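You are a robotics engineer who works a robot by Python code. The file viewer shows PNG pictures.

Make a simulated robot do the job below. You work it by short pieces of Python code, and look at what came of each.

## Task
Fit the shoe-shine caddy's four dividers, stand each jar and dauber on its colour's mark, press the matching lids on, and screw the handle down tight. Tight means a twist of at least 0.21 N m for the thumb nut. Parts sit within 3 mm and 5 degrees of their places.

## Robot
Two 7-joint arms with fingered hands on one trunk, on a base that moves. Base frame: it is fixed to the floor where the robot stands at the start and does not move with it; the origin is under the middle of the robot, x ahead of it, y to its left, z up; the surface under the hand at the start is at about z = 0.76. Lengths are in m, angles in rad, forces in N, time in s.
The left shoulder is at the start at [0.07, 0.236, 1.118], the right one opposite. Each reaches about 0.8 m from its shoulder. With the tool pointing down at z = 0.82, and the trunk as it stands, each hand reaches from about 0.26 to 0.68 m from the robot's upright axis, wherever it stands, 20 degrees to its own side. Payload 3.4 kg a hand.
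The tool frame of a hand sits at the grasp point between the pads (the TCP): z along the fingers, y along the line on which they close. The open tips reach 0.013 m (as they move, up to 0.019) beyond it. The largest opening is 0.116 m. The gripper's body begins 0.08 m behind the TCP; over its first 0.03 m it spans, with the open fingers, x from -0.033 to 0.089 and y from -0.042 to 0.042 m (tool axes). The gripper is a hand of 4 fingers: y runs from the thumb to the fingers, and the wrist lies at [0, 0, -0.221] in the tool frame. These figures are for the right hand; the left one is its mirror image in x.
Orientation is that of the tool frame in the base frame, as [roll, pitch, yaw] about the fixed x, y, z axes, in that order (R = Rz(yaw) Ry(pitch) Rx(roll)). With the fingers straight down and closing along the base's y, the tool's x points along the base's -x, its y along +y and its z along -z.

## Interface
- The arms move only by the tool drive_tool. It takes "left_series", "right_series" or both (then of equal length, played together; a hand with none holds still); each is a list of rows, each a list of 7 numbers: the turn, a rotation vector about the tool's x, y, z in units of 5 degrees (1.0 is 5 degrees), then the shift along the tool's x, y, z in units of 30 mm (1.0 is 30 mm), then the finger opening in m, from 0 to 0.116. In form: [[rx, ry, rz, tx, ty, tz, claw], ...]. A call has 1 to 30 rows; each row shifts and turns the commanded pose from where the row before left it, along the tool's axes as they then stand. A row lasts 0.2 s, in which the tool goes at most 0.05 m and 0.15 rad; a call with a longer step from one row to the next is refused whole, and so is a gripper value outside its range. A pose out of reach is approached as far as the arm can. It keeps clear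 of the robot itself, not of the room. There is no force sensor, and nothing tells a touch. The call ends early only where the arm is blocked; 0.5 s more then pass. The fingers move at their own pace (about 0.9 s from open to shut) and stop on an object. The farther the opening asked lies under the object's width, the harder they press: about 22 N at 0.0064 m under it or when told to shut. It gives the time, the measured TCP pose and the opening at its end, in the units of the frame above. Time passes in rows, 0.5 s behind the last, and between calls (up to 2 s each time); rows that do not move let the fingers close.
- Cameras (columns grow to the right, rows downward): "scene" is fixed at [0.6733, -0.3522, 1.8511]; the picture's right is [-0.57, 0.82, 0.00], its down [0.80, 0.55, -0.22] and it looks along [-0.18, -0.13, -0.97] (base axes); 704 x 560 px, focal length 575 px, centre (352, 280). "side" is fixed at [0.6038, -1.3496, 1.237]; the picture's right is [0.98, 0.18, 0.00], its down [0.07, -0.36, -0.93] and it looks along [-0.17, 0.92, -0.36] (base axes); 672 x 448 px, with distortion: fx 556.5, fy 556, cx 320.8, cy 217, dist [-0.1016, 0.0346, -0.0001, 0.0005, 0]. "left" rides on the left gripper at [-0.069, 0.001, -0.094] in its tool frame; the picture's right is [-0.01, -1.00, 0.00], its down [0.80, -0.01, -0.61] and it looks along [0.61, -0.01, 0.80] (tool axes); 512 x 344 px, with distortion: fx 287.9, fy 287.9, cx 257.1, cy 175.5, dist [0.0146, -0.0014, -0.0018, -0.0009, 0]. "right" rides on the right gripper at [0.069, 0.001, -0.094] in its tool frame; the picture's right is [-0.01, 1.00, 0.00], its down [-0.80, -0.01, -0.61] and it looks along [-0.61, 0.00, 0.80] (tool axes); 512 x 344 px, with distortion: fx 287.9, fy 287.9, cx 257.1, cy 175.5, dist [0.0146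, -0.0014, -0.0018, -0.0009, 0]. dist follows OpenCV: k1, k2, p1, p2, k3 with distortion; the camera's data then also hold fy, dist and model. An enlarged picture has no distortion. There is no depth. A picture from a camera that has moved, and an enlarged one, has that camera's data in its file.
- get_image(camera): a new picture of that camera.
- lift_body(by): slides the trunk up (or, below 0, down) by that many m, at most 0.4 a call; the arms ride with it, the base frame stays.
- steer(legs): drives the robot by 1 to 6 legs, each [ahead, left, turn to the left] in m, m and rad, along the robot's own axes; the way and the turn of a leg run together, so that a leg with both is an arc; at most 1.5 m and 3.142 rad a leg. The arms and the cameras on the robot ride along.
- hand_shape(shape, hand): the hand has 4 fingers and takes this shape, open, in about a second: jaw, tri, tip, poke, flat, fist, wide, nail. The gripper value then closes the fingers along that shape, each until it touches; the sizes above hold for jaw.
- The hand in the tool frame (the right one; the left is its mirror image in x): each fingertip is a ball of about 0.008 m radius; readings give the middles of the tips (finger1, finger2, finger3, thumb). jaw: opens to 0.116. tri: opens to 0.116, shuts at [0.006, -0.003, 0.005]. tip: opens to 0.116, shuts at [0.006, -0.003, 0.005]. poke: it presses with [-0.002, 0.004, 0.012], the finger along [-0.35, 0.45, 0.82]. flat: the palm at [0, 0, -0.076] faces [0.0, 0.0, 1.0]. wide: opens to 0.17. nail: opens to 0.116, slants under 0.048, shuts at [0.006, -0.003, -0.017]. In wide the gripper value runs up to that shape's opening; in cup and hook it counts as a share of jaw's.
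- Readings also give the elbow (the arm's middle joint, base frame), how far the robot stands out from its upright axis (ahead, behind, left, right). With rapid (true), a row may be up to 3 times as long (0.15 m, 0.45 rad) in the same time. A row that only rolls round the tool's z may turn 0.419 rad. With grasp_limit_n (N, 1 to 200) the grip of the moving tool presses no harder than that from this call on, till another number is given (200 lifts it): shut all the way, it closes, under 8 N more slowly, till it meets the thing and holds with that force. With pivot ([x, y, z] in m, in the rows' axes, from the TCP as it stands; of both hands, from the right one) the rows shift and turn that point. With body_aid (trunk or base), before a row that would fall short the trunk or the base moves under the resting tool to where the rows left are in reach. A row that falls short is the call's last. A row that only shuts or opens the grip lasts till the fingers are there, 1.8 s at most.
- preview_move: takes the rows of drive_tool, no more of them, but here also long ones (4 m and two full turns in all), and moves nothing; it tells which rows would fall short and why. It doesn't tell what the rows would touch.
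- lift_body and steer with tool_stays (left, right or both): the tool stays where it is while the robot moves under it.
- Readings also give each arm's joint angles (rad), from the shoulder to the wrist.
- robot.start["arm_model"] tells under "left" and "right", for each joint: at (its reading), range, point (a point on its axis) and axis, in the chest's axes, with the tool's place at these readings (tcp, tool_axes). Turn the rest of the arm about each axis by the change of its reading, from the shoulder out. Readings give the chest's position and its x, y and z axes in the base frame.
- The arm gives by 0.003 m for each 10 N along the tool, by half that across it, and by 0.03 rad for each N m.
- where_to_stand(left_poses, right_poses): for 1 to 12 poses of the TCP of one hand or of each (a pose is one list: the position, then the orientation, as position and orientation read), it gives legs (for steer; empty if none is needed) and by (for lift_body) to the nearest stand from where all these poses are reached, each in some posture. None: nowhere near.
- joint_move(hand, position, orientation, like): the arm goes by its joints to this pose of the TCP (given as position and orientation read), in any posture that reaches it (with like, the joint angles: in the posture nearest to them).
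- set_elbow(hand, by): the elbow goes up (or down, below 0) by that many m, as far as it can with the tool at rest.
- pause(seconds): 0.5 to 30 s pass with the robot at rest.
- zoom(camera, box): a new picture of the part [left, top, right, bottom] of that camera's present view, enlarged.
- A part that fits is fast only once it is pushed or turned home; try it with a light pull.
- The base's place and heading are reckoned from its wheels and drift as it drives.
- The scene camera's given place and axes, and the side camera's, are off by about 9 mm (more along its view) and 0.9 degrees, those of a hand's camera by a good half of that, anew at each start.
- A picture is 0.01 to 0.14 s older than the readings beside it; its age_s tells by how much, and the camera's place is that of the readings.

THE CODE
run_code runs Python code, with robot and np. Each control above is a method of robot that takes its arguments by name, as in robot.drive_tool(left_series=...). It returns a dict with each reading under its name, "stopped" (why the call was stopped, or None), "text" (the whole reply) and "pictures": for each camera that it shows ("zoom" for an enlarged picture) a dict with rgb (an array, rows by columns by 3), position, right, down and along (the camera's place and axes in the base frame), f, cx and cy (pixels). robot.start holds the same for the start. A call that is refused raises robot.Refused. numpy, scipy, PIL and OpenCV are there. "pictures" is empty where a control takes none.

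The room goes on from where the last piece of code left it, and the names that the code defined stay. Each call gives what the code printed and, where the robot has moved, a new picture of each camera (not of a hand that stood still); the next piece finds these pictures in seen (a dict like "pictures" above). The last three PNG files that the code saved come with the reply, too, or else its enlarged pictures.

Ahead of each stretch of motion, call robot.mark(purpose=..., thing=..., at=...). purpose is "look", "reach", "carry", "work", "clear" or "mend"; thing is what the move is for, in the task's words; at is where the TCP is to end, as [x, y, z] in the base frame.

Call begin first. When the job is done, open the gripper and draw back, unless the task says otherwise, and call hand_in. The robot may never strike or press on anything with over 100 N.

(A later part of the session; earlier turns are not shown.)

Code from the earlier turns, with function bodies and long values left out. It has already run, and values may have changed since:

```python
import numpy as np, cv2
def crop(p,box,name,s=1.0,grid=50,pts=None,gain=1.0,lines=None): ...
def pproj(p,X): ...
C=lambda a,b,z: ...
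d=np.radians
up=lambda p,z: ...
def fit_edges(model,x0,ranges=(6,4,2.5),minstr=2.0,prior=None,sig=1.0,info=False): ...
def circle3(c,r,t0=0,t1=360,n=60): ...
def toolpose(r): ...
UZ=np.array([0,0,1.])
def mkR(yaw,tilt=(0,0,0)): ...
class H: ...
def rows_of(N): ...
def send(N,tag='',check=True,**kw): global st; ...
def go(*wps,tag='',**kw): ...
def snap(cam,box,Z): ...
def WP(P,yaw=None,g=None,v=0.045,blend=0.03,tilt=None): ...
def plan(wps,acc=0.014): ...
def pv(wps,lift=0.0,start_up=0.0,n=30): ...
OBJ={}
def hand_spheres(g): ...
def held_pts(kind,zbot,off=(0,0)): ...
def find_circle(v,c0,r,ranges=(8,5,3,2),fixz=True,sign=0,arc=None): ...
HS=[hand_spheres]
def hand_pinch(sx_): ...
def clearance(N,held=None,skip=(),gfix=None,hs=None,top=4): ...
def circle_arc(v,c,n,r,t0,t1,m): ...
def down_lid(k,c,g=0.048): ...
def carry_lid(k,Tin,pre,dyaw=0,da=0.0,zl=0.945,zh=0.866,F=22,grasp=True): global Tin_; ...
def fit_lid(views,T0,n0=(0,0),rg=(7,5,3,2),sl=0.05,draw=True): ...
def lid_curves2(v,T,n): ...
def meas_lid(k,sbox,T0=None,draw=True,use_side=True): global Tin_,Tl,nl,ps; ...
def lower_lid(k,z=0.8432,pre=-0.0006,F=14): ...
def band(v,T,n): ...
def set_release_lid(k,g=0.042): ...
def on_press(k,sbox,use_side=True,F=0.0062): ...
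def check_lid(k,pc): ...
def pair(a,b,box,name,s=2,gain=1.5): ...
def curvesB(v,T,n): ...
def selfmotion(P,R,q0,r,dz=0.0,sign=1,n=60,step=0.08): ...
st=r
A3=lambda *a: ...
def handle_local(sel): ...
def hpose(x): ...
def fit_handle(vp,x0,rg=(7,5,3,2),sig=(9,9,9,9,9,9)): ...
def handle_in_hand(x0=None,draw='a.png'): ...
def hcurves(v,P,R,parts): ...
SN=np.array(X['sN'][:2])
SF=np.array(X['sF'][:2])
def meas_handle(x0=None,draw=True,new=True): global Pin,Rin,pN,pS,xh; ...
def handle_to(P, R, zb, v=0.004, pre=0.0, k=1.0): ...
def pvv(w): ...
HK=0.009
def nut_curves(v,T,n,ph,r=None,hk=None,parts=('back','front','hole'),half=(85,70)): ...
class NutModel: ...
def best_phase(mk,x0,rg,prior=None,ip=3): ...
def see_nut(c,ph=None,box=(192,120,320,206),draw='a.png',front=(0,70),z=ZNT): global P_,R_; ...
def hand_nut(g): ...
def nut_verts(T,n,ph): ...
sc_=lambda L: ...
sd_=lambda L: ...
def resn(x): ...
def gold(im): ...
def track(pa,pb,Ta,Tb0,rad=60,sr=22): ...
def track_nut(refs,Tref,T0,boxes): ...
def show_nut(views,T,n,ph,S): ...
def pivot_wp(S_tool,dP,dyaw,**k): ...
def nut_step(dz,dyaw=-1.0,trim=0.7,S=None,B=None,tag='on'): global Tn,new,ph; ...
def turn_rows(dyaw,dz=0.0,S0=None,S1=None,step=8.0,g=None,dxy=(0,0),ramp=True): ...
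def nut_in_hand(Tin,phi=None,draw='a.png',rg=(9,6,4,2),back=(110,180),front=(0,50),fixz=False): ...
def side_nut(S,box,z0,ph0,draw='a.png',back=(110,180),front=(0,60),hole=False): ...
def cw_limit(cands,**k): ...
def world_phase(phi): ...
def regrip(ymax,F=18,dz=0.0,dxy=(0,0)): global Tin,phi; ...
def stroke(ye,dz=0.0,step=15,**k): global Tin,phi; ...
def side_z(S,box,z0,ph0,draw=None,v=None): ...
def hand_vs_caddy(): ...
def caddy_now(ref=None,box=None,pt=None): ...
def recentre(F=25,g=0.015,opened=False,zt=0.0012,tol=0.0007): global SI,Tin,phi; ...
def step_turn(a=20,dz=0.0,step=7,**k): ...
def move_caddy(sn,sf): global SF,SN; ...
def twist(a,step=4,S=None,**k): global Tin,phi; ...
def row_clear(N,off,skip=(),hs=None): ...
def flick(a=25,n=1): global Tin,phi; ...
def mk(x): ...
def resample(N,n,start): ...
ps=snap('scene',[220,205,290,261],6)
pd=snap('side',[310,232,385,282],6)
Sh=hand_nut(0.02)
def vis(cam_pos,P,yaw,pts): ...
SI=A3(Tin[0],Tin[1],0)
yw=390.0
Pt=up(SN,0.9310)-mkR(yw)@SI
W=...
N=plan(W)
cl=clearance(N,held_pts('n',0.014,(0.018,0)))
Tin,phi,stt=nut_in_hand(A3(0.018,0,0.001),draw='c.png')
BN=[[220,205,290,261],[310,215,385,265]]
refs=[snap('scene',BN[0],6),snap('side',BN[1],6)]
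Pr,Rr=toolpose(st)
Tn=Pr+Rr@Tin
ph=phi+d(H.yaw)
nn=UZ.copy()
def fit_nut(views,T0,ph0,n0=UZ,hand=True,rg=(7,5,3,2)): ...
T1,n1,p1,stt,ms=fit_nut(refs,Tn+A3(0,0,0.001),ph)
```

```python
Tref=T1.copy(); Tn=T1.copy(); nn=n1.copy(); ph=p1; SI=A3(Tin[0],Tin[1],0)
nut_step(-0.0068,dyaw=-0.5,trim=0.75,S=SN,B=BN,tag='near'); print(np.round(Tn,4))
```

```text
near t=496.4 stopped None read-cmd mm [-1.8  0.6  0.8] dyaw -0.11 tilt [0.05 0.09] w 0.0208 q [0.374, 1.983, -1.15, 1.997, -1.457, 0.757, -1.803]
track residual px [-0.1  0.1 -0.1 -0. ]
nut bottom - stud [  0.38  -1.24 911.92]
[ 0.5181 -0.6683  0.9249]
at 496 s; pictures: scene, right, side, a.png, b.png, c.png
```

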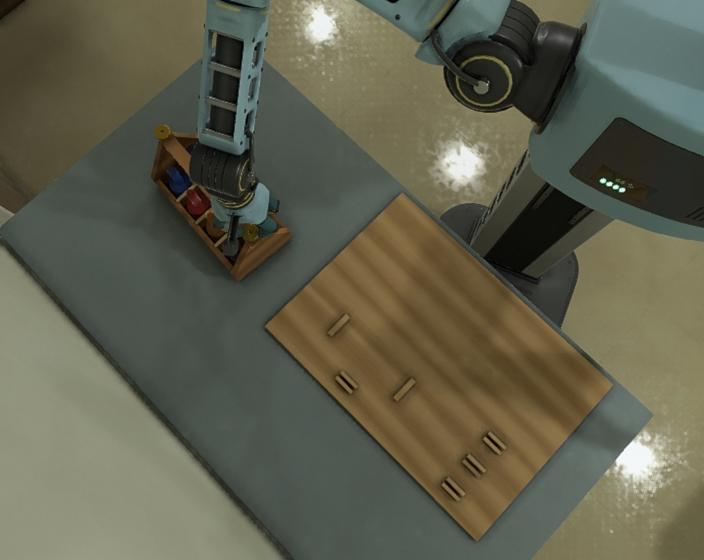

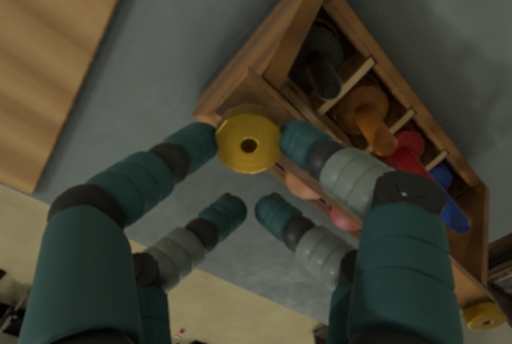

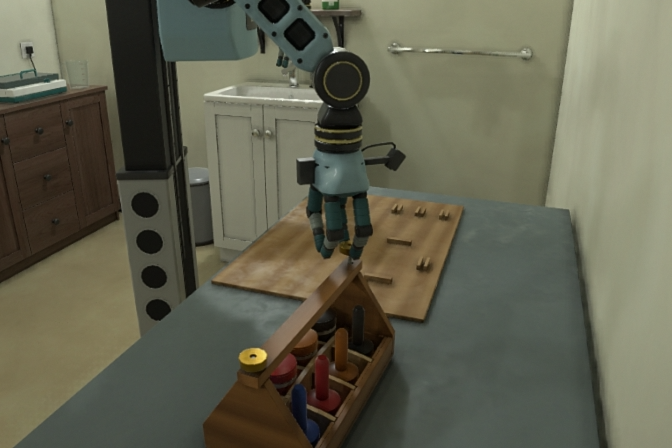

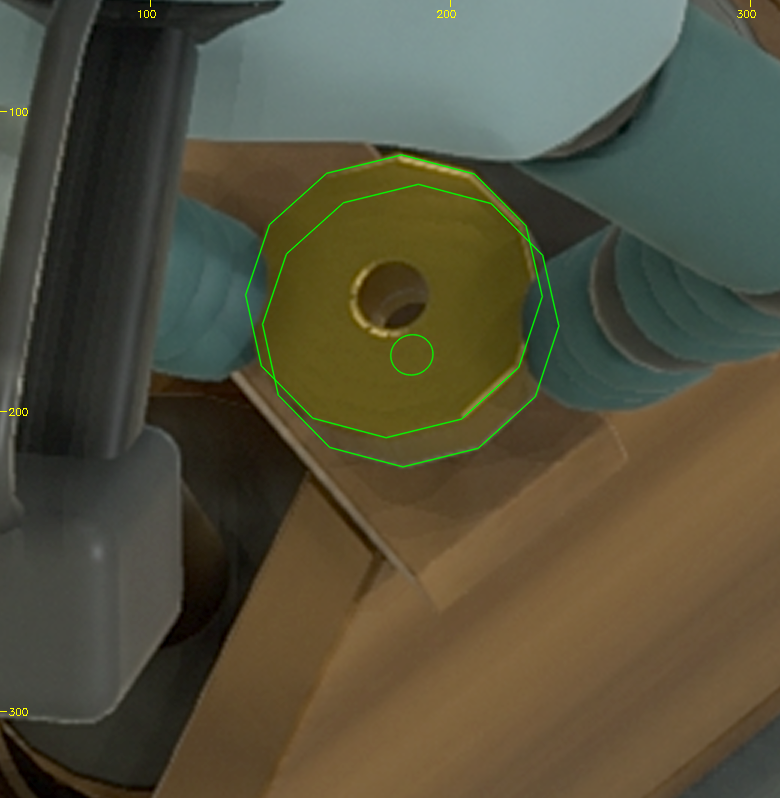

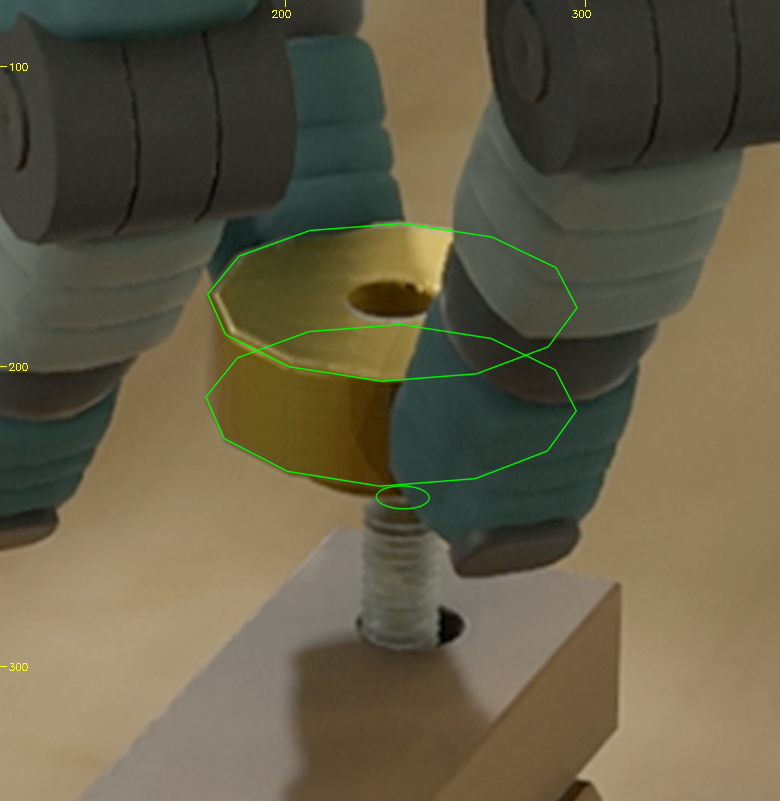

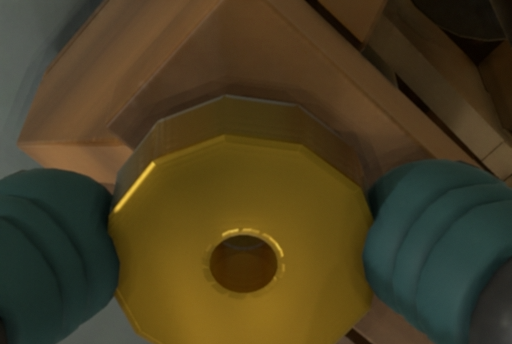

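```python
nut_step(-0.0042,dyaw=-1.0,trim=0.9,S=SN,B=BN,tag='on'); print(np.round(Tn,4),st['right_position'])
```

```text
on t=497.6 stopped None read-cmd mm [-2.4  2.8  2.3] dyaw 0.03 tilt [-0.05  0.17] w 0.021 q [0.368, 1.967, -1.147, 1.984, -1.464, 0.759, -1.787]
track residual px [ 0.1 -0.2  0.2  0. ]
nut bottom - stud [  0.57   0.48 908.36]
[ 0.5198 -0.6685  0.9214] [0.5042, -0.6759, 0.9223]
at 498 s; pictures: scene, right, side, a.png, b.png, c.png
```

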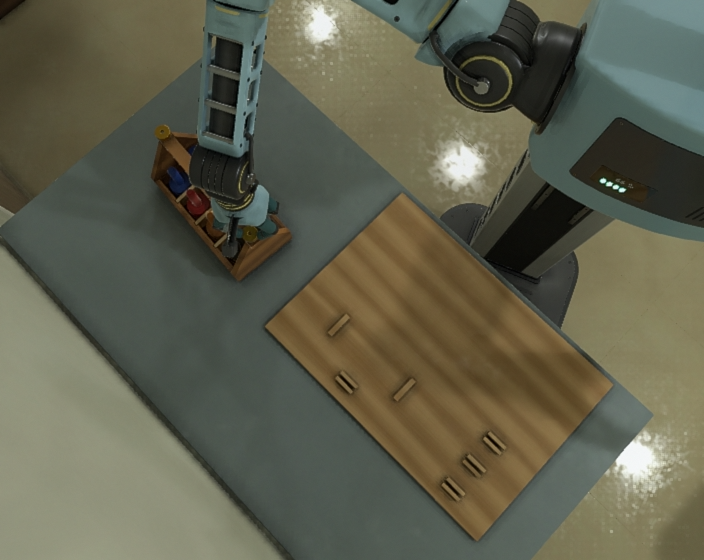

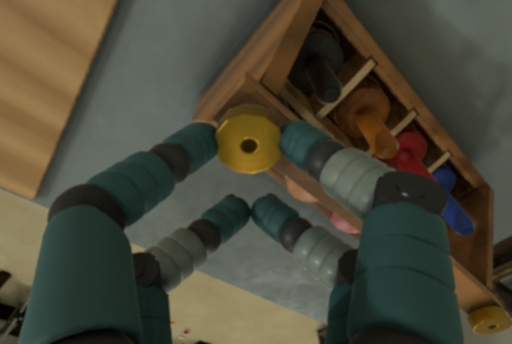

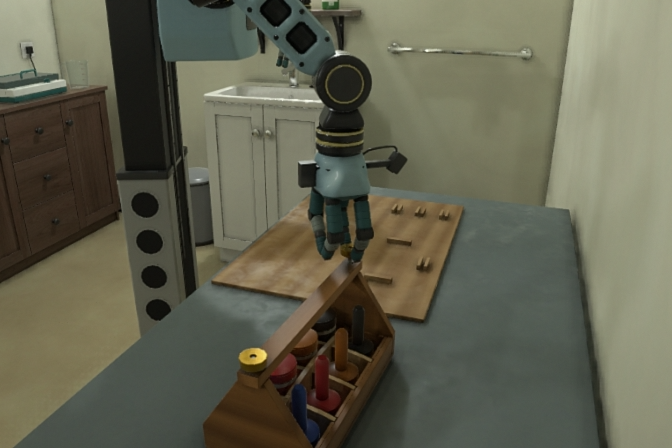

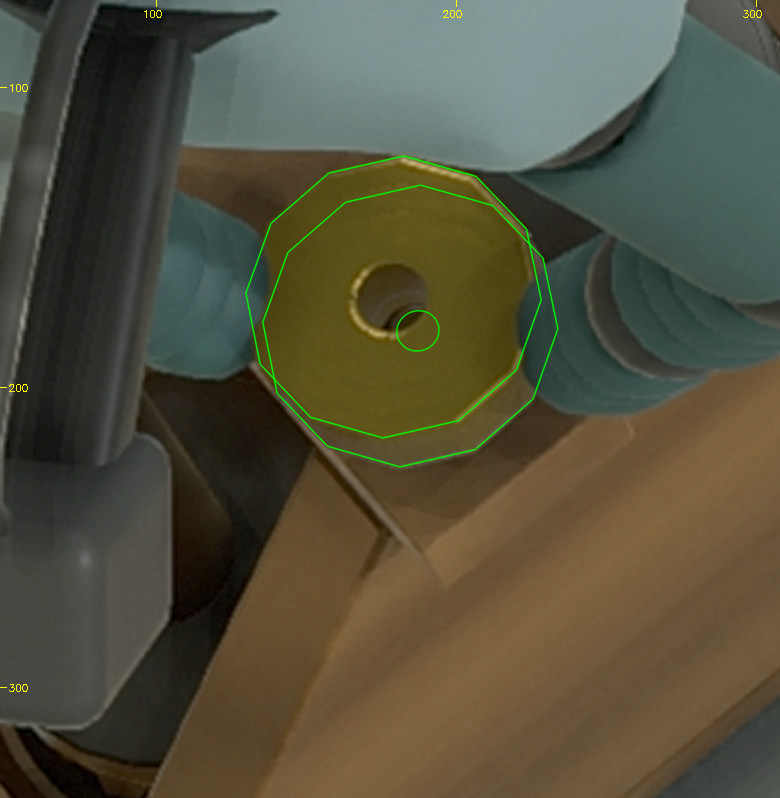

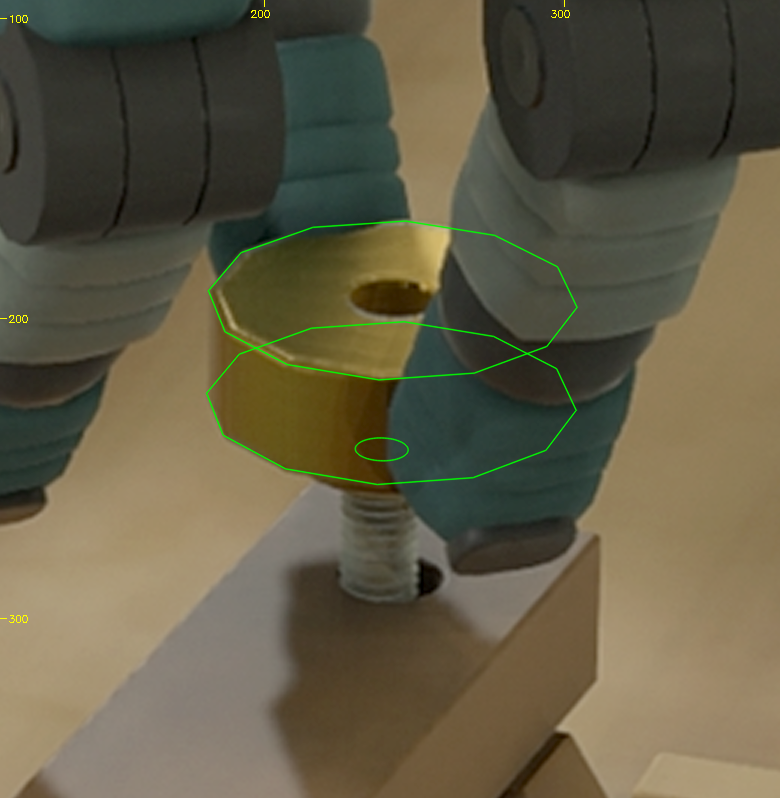

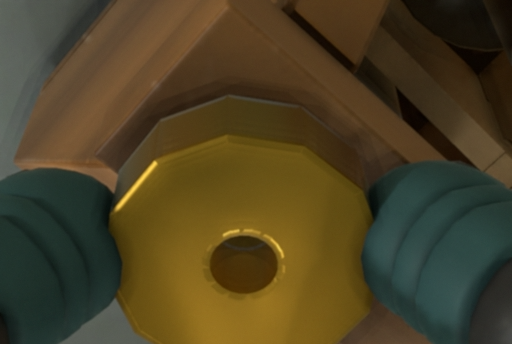

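```python
nut_step(-0.0060,dyaw=-1.0,trim=0.7,S=SN,B=BN,tag='on'); print(np.round(Tn,4),st['right_position'])
Tin,phi,stt=nut_in_hand(A3(0.018,0,0.001),draw='c.png')
```

```text
on t=499.2 stopped None read-cmd mm [-3.   0.5  1.9] dyaw 0.23 tilt [-0.13  0.06] w 0.0215 q [0.361, 1.955, -1.152, 1.977, -1.477, 0.749, -1.765]
track residual px [ 0.4 -0.7  0.6  0.1]
nut bottom - stud [  0.07  -0.29 902.38]
[ 0.5189 -0.6688  0.9154] [0.503, -0.6783, 0.9159]
nut top in tool mm [18.2 -0.   1.5] phase in tool 3.7 world 1.4 top z 915.0 (71, 92, 0.31)
at 499 s; pictures: scene, right, side, a.png, b.png, c.png
```

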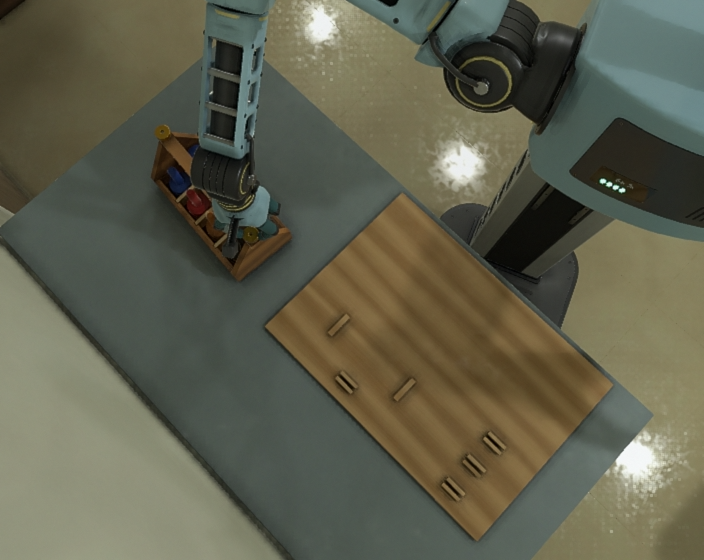

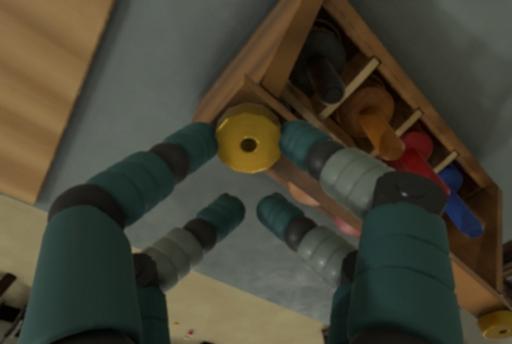

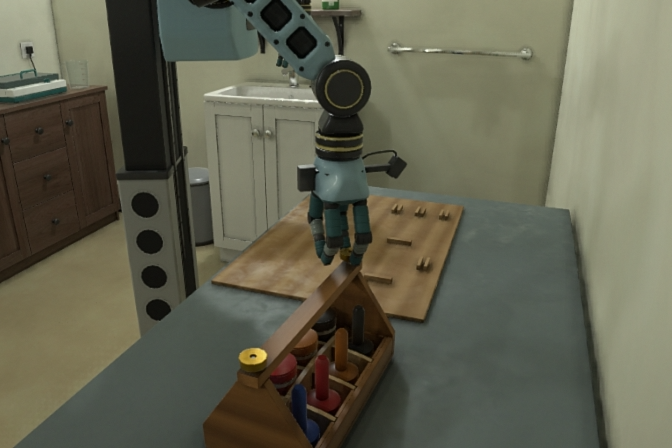

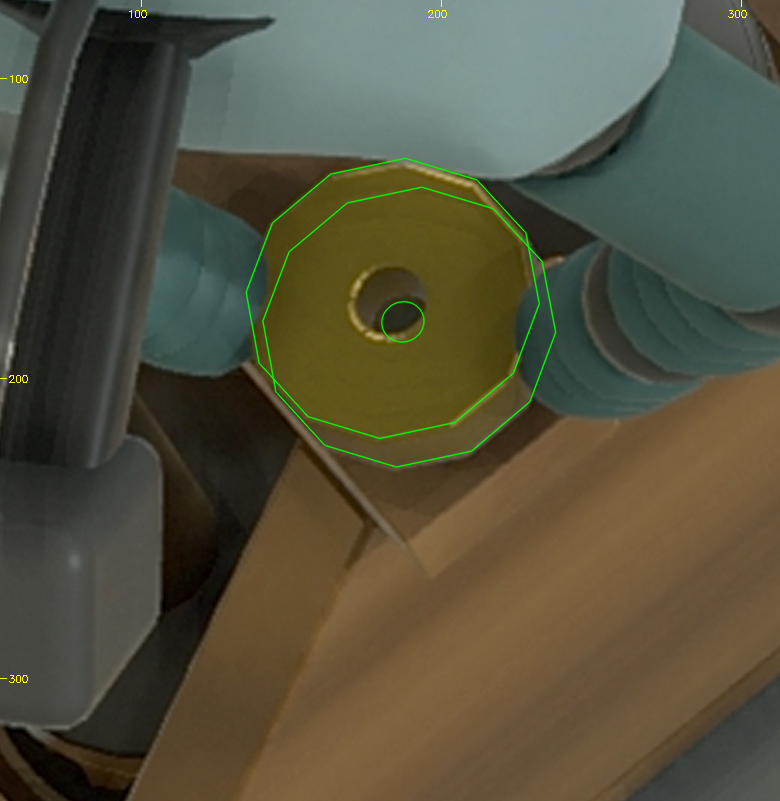

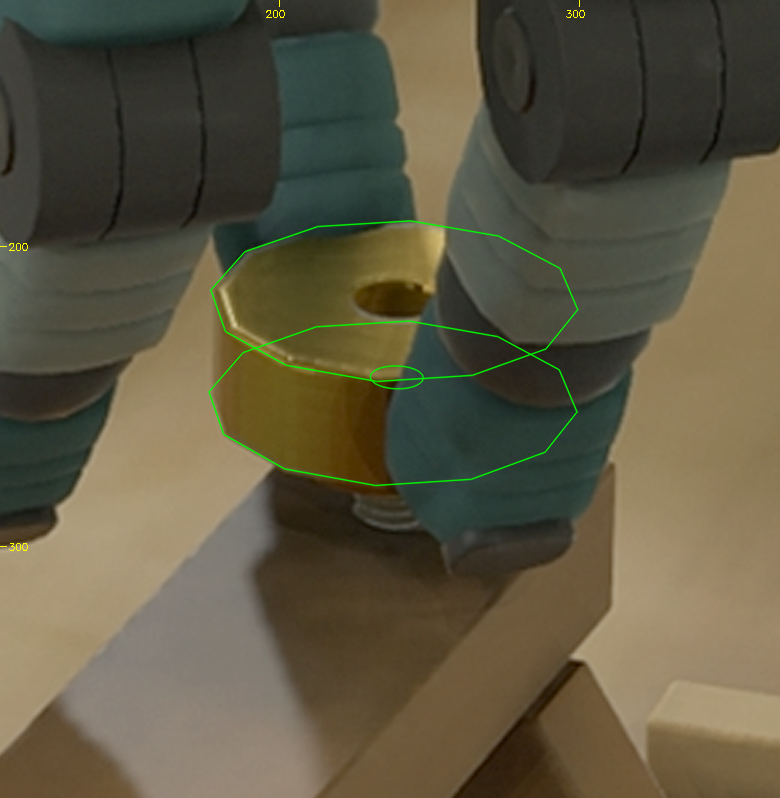

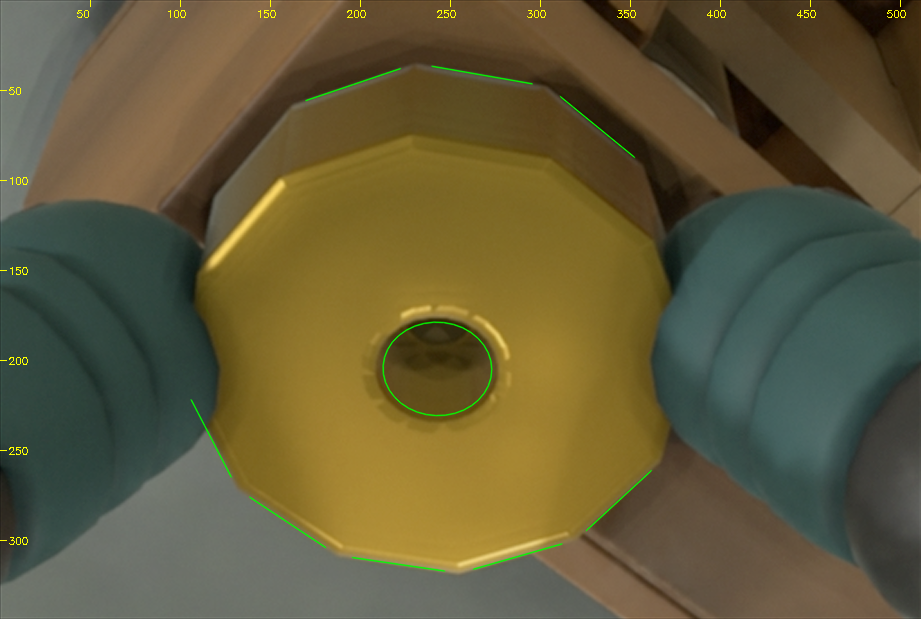

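```python
robot.mark(purpose='work',thing='second thumb nut',at=[float(SN[0]),float(SN[1]),0.912])
SI=A3(0.0184,0,0)
ye=cw_limit([85,95,100,105,110,115,120,130]); print('cw limit',ye)
ye+=6
N1=turn_rows(-20,dz=-0.0010,step=8,ramp=False,dxy=(-0.0004,0)); s=(H.P.copy(),H.yaw); H.P,H.yaw=N1[-1,:3].copy(),N1[-1,3]
N2_=turn_rows(ye-H.yaw,dz=-0.0009,step=13,dxy=(-0.0004,0))[0:]; H.P,H.yaw=s
N=np.vstack([N1,N2_]); print(len(N))
assert row_clear(N,A3(-0.002,0.0005,0.0015),skip=('stud',),hs=hand_nut)>0.001
y0=H.yaw; p0=world_phase(phi)
send(N,'turn',rapid=True,grasp_limit_n=16); print(st['right_position'],st['right_fingertips'])
Tin,phi,stt=nut_in_hand(A3(0.019,0,0.001),draw='a.png')
zt=side_z(SN,BN[1],0.9140,d(world_phase(phi)),draw='b.png')
```

```text
cw limit 85
26
min clearance 3.0 mm ('handle', array([ 0.5219, -0.6887,  0.9121, 91.    ]))
turn t=505.5 stopped None read-cmd mm [-0.5  1.5  3.5] dyaw -0.01 tilt [-0.18  0.2 ] w 0.0199 q [-0.457, 2.239, -0.696, 1.899, -0.759, 0.386, 3.0]
[0.5214, -0.6872, 0.9156] [[0.0192, 0.0175, 0.0041], [-0.0186, 0.009, 0.002], [-0.0189, -0.0098, 0.0009], [0.019, -0.0194, 0.0044]]
nut top in tool mm [18.5 -0.4  0.8] phase in tool 1.2 world 2.2 top z 915.0 (74, 92, 0.21)
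side: nut bottom z 901.47 (28, 28, 0.13)
at 505 s; pictures: scene, right, side, a.png, b.png
```

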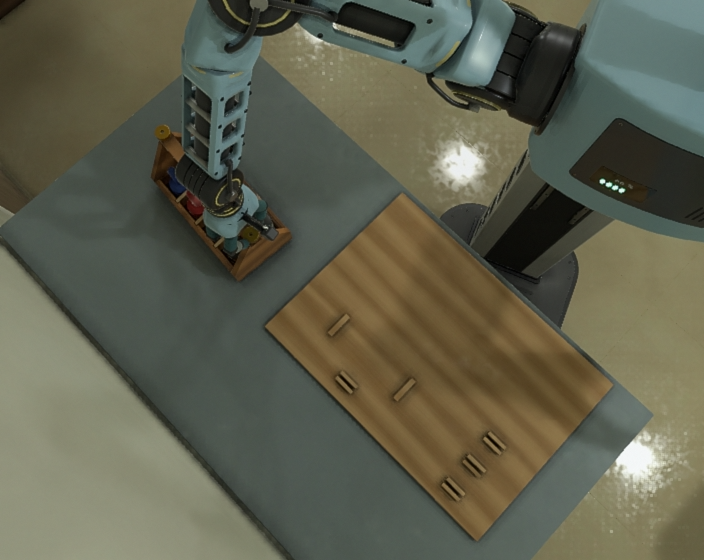

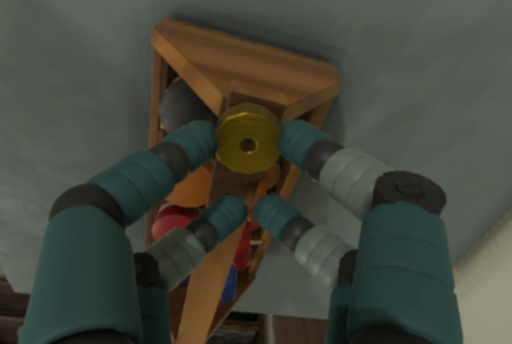

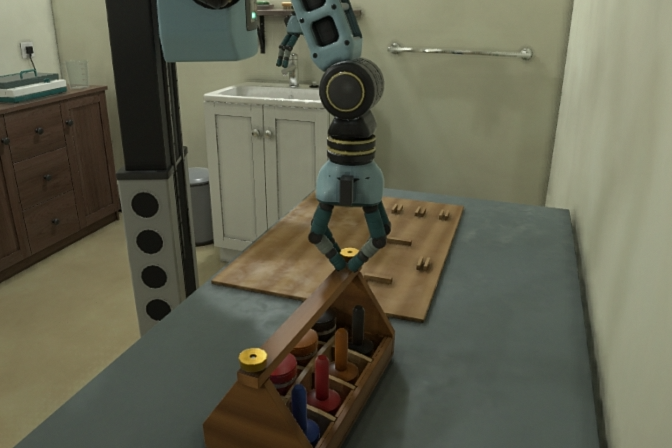

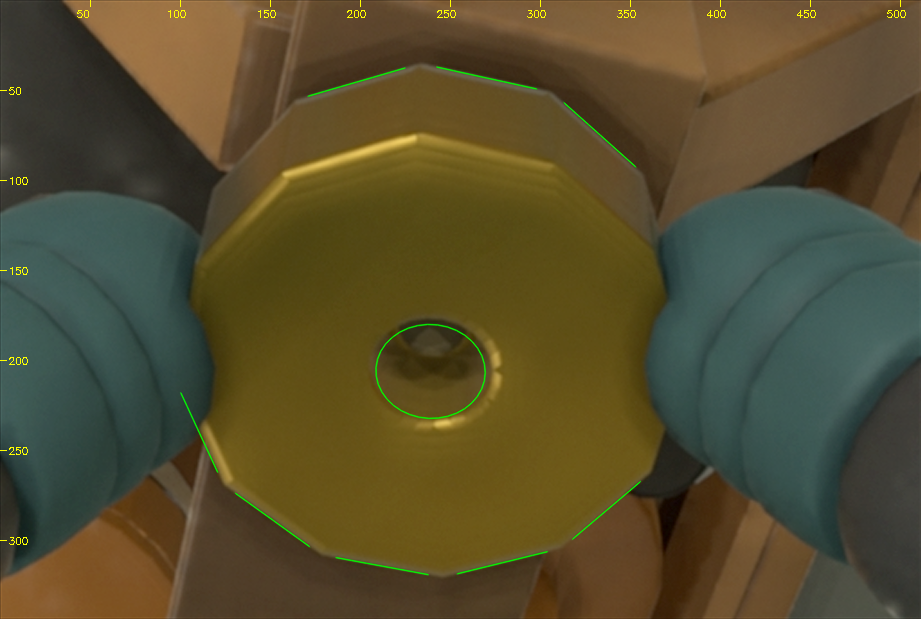

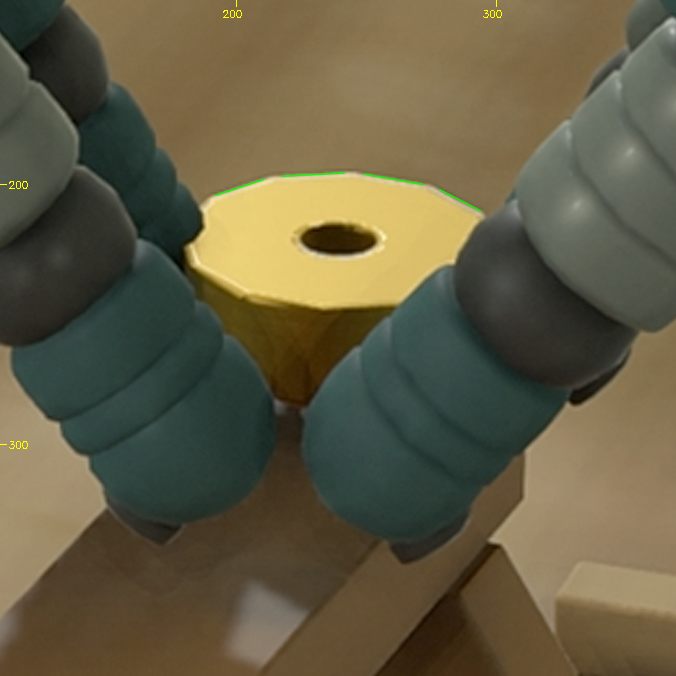

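```python
for y in (455,445,435,425,410,395):
    N=turn_rows(y-H.yaw,step=14,g=0.037); r=robot.preview_move(right_series=rows_of(N)); print(y,r.get('right hand would fall short','ok')[:150])
print(st["right joints allow a turn about the tool's z of"], st['right_elbow'])
print(r['text'][:800])
fp=snap('scene',[125,105,195,161],6); cf2,s3=find_circle(fp,up(SF,0.9106),0.0031,ranges=(6,3,2)); print('far nut moved',np.round((cf2[:2]-SF)*1000,1),s3)
```

```text
455 ok
445 ok
435 ok
425 ok
410 ok
395 ok
[1.047, -6.283] [0.3905, -0.6517, 1.4085]
every row is in reach
right fingertips at the last pose, as now bent (base frame): [[0.53, -0.683, 0.911], [0.493, -0.697, 0.913], [0.483, -0.682, 0.914], [0.509, -0.653, 0.91]]
far nut moved [0. 0.] (80, 80, 0.52)
at 505 s; pictures: scene, side, 2094_zoom.png
```

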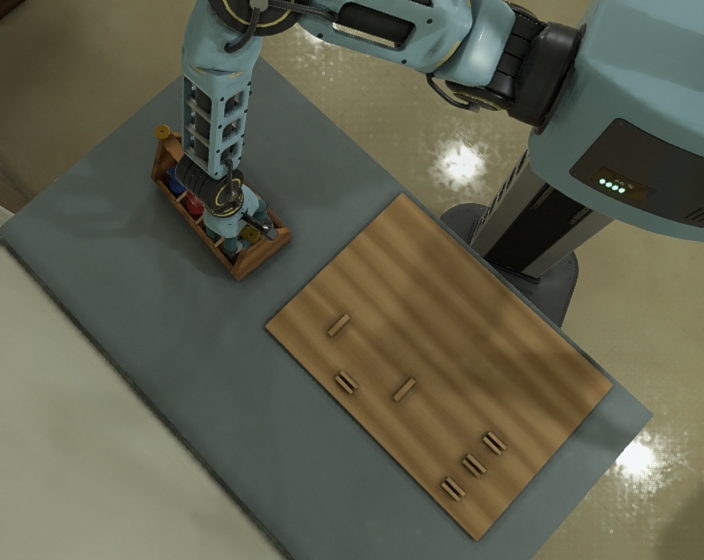

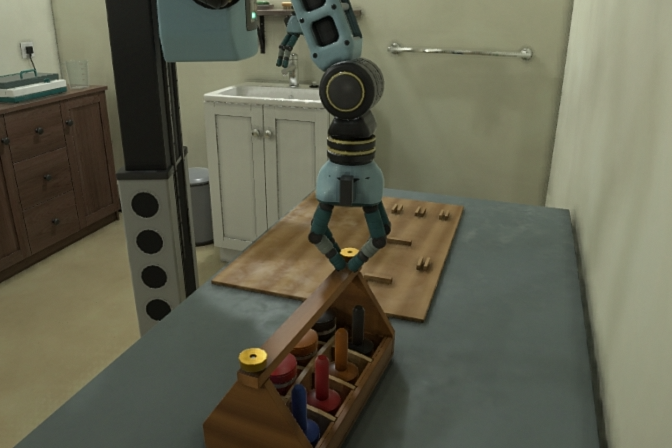

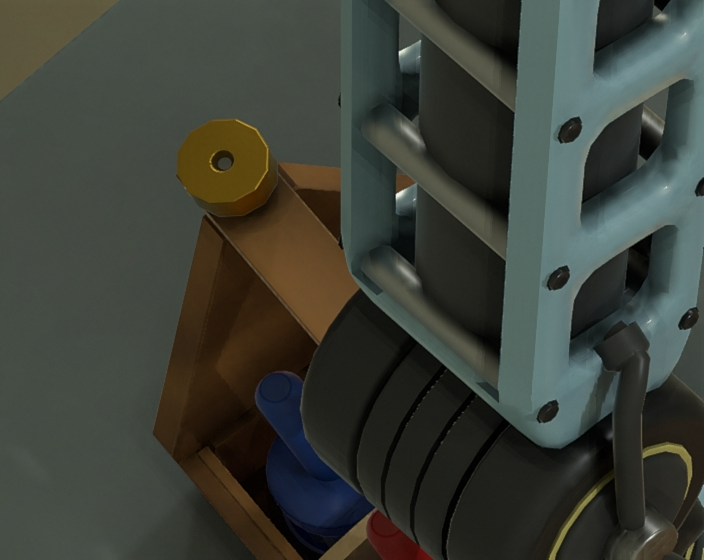

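```python
def far_moved():
    fp=snap('scene',[125,105,195,161],6); c,s3=find_circle(fp,up(SF,0.9106),0.0138,ranges=(14,8,4)); c,s3=find_circle(fp,c,0.0031,ranges=(4,3,2)); print('far nut moved',np.round((c[:2]-SF)*1000,1),s3); return c[:2]
def regrip2(ymax,F=18,dz=0.0,dxy=(0,0),g=0.019,step=18,tol=0.0008):
    global Tin,phi
    pw=world_phase(phi); ys=ymax-((ymax-(pw+15))%30)
    s0=np.r_[H.P,H.yaw,H.tilt,0.039]; N=turn_rows(ys-H.yaw,dz=dz,step=step,dxy=dxy,g=0.039,S1=A3(0.019,0,0))
    assert row_clear(N,A3(-0.001,0.0005,0.0012),skip=('stud',))>0.0002
    send(s0[None],'open',check=False); HS[0]=hand_spheres
    send(N,'wind back',rapid=True); print(st['right_position'])
    Tin,phi,stt=nut_in_hand(A3(0.018,0,Tin[2]),draw='b.png'); assert abs(Tin[0]-0.019)<0.004 and abs(Tin[1])<0.004
    e=A3(Tin[0]-0.019,Tin[1],0); rows=[]
    Pn=H.P+(mkR(H.yaw,H.tilt)@e*0.85 if np.linalg.norm(e)>tol else 0)
    if np.linalg.norm(e)>tol: rows=[np.r_[Pn,H.yaw,H.tilt,0.039]]
    send(np.array(rows+[np.r_[Pn,H.yaw,H.tilt,g]]),'pinch',check=False,grasp_limit_n=F); HS[0]=hand_nut
    Tin,phi,stt=nut_in_hand(A3(0.019,0,Tin[2]),draw=None)
regrip2(445,dz=0.0003); SI=A3(0.019,0,0)
```

```text
min clearance 2.2 mm ('handle', array([ 0.5246, -0.6884,  0.9121, 99.6556]))
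open t=506.6 stopped None read-cmd mm [-0.2  2.   3.3] dyaw -0.01 tilt [-0.06  0.2 ] w 0.0391 q [-0.457, 2.238, -0.696, 1.899, -0.761, 0.386, 3.002]
wind back t=511.3 stopped None read-cmd mm [-0.5  1.5  2.7] dyaw 0.01 tilt [-0.02  0.16] w 0.0391 q [0.173, 1.962, -1.0, 1.911, -1.374, 0.707, -2.695]
[0.5168, -0.6873, 0.9151]
nut top in tool mm [19.  -0.9  1.2] phase in tool 14.8 world 2.0 top z 914.1 (73, 92, 0.23)
pinch t=512.6 stopped None read-cmd mm [-1.1 -0.   1.7] dyaw -0.39 tilt [-0.16  0.07] w 0.0215 q [0.171, 1.965, -1.007, 1.915, -1.374, 0.698, -2.691]
nut top in tool mm [20.3  0.7  0.6] phase in tool 14.9 world 1.7 top z 914.5 (74, 92, 0.14)
at 513 s; pictures: scene, right, side, b.png
```

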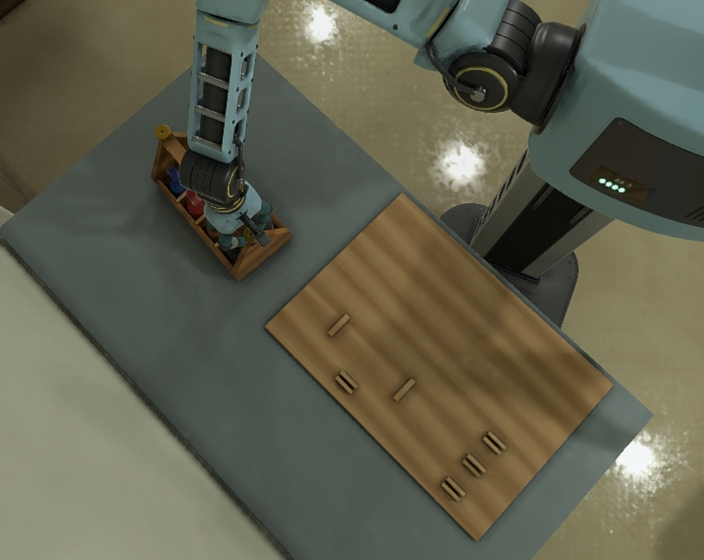

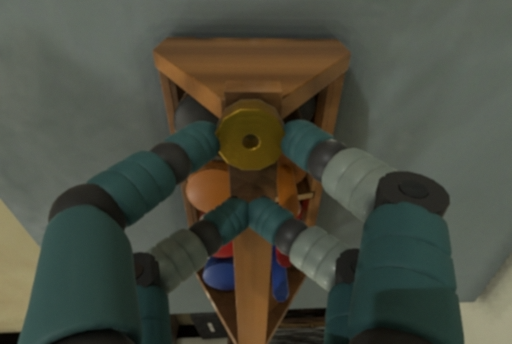

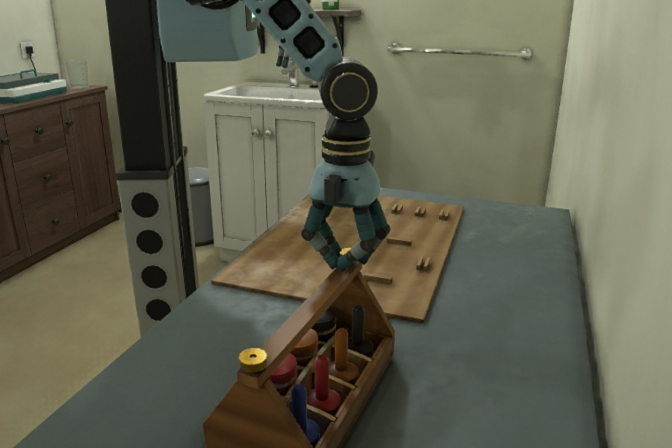

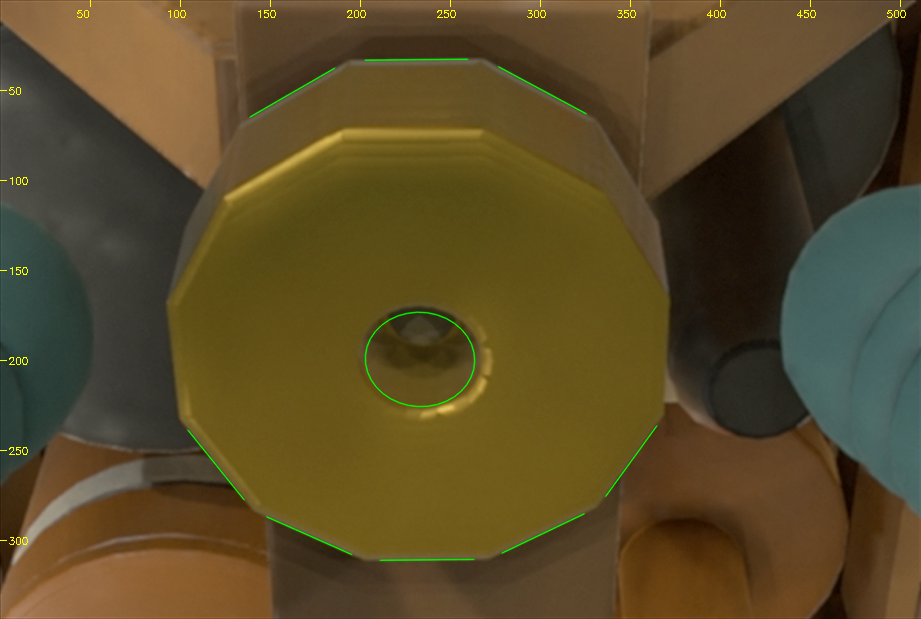

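```python
def run_stroke(ye,dz,step=15,**k):
    global Tin,phi,zt
    N=turn_rows(ye-H.yaw,dz=dz,step=step); assert row_clear(N,A3(-0.001,0.001,0.0012),skip=('stud',),hs=hand_nut)>0.0002
    f0=np.degrees(phi); a=H.yaw-ye
    send(N,'turn',rapid=True,**k); print(st['right_position'],st['right_fingertips'])
    Tin,phi,stt=nut_in_hand(A3(0.019,0,Tin[2]),draw='a.png'); print('turned %.0f, slip (mod 30) %.1f'%(a,(np.degrees(phi)-f0+10)%30-10))
    zt=side_z(SN,BN[1],zt-a/360*0.001,d(world_phase(phi)),draw='b.png'); far_moved()
run_stroke(108,-0.0005)
```

```text
min clearance 2.5 mm ('handle', array([  0.5331,  -0.6845,   0.9119, 130.4471]))
turn t=518.6 stopped None read-cmd mm [-2.8  1.5  4.6] dyaw 0.00 tilt [-0.34  0.11] w 0.0202 q [-0.456, 2.232, -0.684, 1.894, -0.794, 0.394, 2.738]
[0.5238, -0.6866, 0.9165] [[0.0191, 0.0196, 0.0047], [-0.0184, 0.0134, 0.0033], [-0.0188, -0.016, 0.0044], [0.0182, -0.0175, 0.0047]]
nut top in tool mm [19.8  1.3 -0.1] phase in tool 8.5 world 26.4 top z 916.6 (53, 92, 0.3)
turned 329, slip (mod 30) -6.4
side: nut bottom z 900.63 (37, 37, 0.26)
far nut moved [0. 0.] (80, 80, 0.51)
at 519 s; pictures: scene, right, side, a.png, b.png
```

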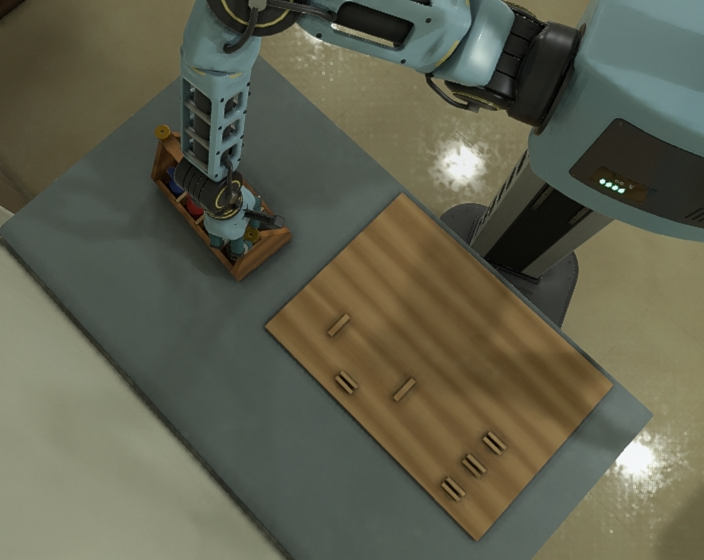

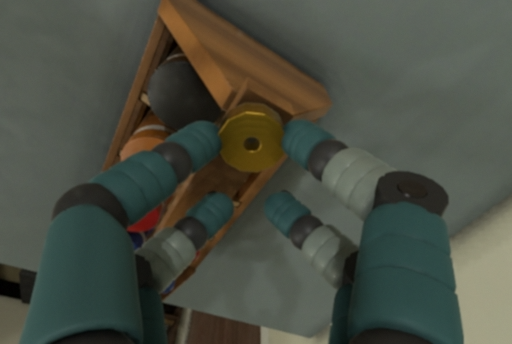

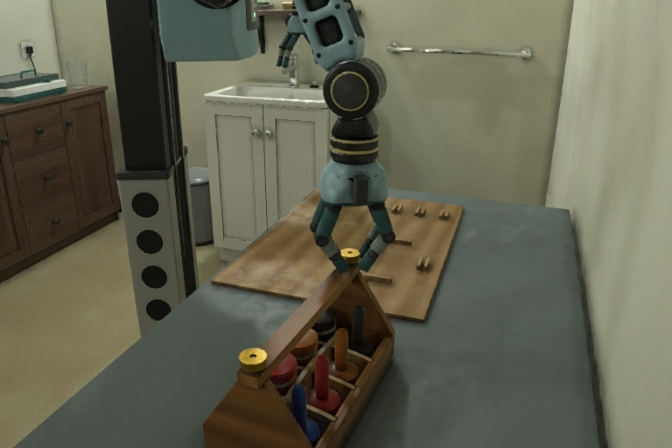

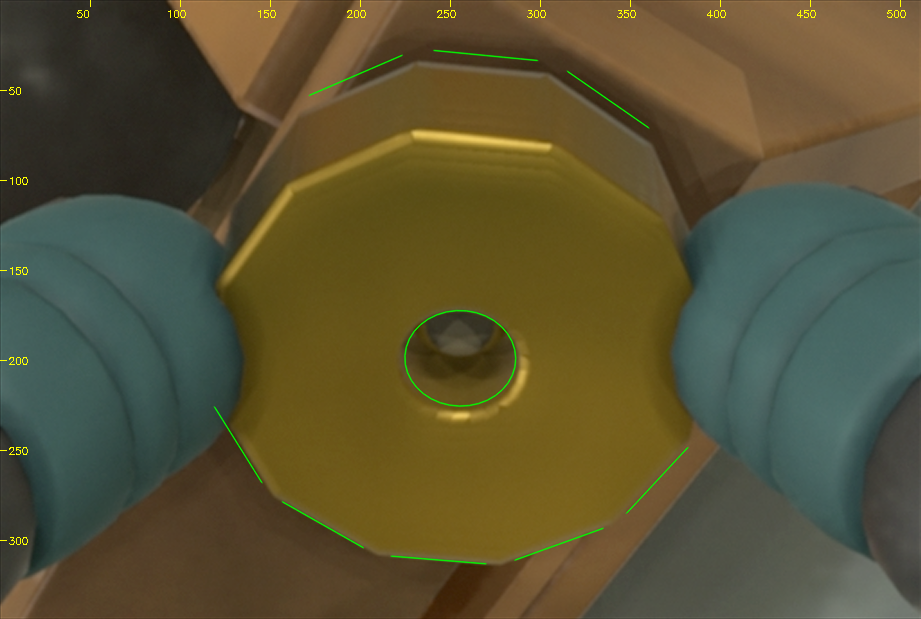

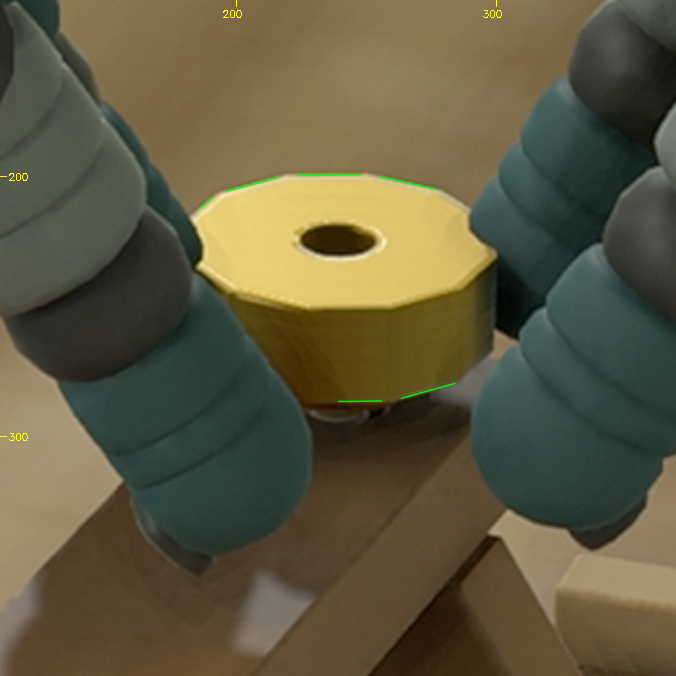

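```python
Tin=A3(0.019,0,0.0012)
regrip2(445,dz=-0.0002,tol=0.0015)
assert abs(Tin[0]-0.019)<0.002
run_stroke(107,-0.0004)
```

```text
min clearance 1.8 mm ('handle', array([  0.5072,  -0.6834,   0.9117, 404.501 ]))
open t=519.6 stopped None read-cmd mm [-4.1  2.3  4.7] dyaw 0.00 tilt [-0.34  0.11] w 0.0389 q [-0.454, 2.232, -0.686, 1.894, -0.794, 0.398, 2.737]
wind back t=524.5 stopped None read-cmd mm [-3.2  2.3  3.4] dyaw -0.07 tilt [0.08 0.07] w 0.0395 q [0.161, 1.972, -1.005, 1.929, -1.375, 0.688, -2.587]
[0.5115, -0.6858, 0.9151]
nut top in tool mm [18.3  2.1  1.8] phase in tool 15.1 world 26.5 top z 913.8 (68, 92, 0.15)
pinch t=526.1 stopped None read-cmd mm [-2.4  3.2  3.7] dyaw -0.07 tilt [-0.04  0.05] w 0.0231 q [0.162, 1.969, -1.004, 1.918, -1.37, 0.693, -2.594]
nut top in tool mm [19.4 -0.2  2. ] phase in tool 16.1 world 27.6 top z 913.8 (69, 92, 0.15)
min clearance 1.9 mm ('handle', array([  0.5301,  -0.6885,   0.9113, 114.374 ]))
turn t=531.3 stopped None read-cmd mm [-2.   2.5  4.3] dyaw 0.03 tilt [-0.25  0.44] w 0.0203 q [-0.463, 2.229, -0.675, 1.881, -0.782, 0.407, 2.745]
[0.5259, -0.6869, 0.9156] [[0.0183, 0.0193, 0.0041], [-0.0189, 0.0098, 0.0017], [-0.0188, -0.0106, 0.0023], [0.0183, -0.0192, 0.0036]]
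nut top in tool mm [20.8  0.1  0.2] phase in tool 22.4 world 9.3 top z 915.5 (63, 92, 0.45)
turned 324, slip (mod 30) 6.2
side: nut bottom z 899.75 (30, 30, 0.17)
far nut moved [0. 0.] (80, 80, 0.52)
at 531 s; pictures: scene, side, a.png, b.png
```

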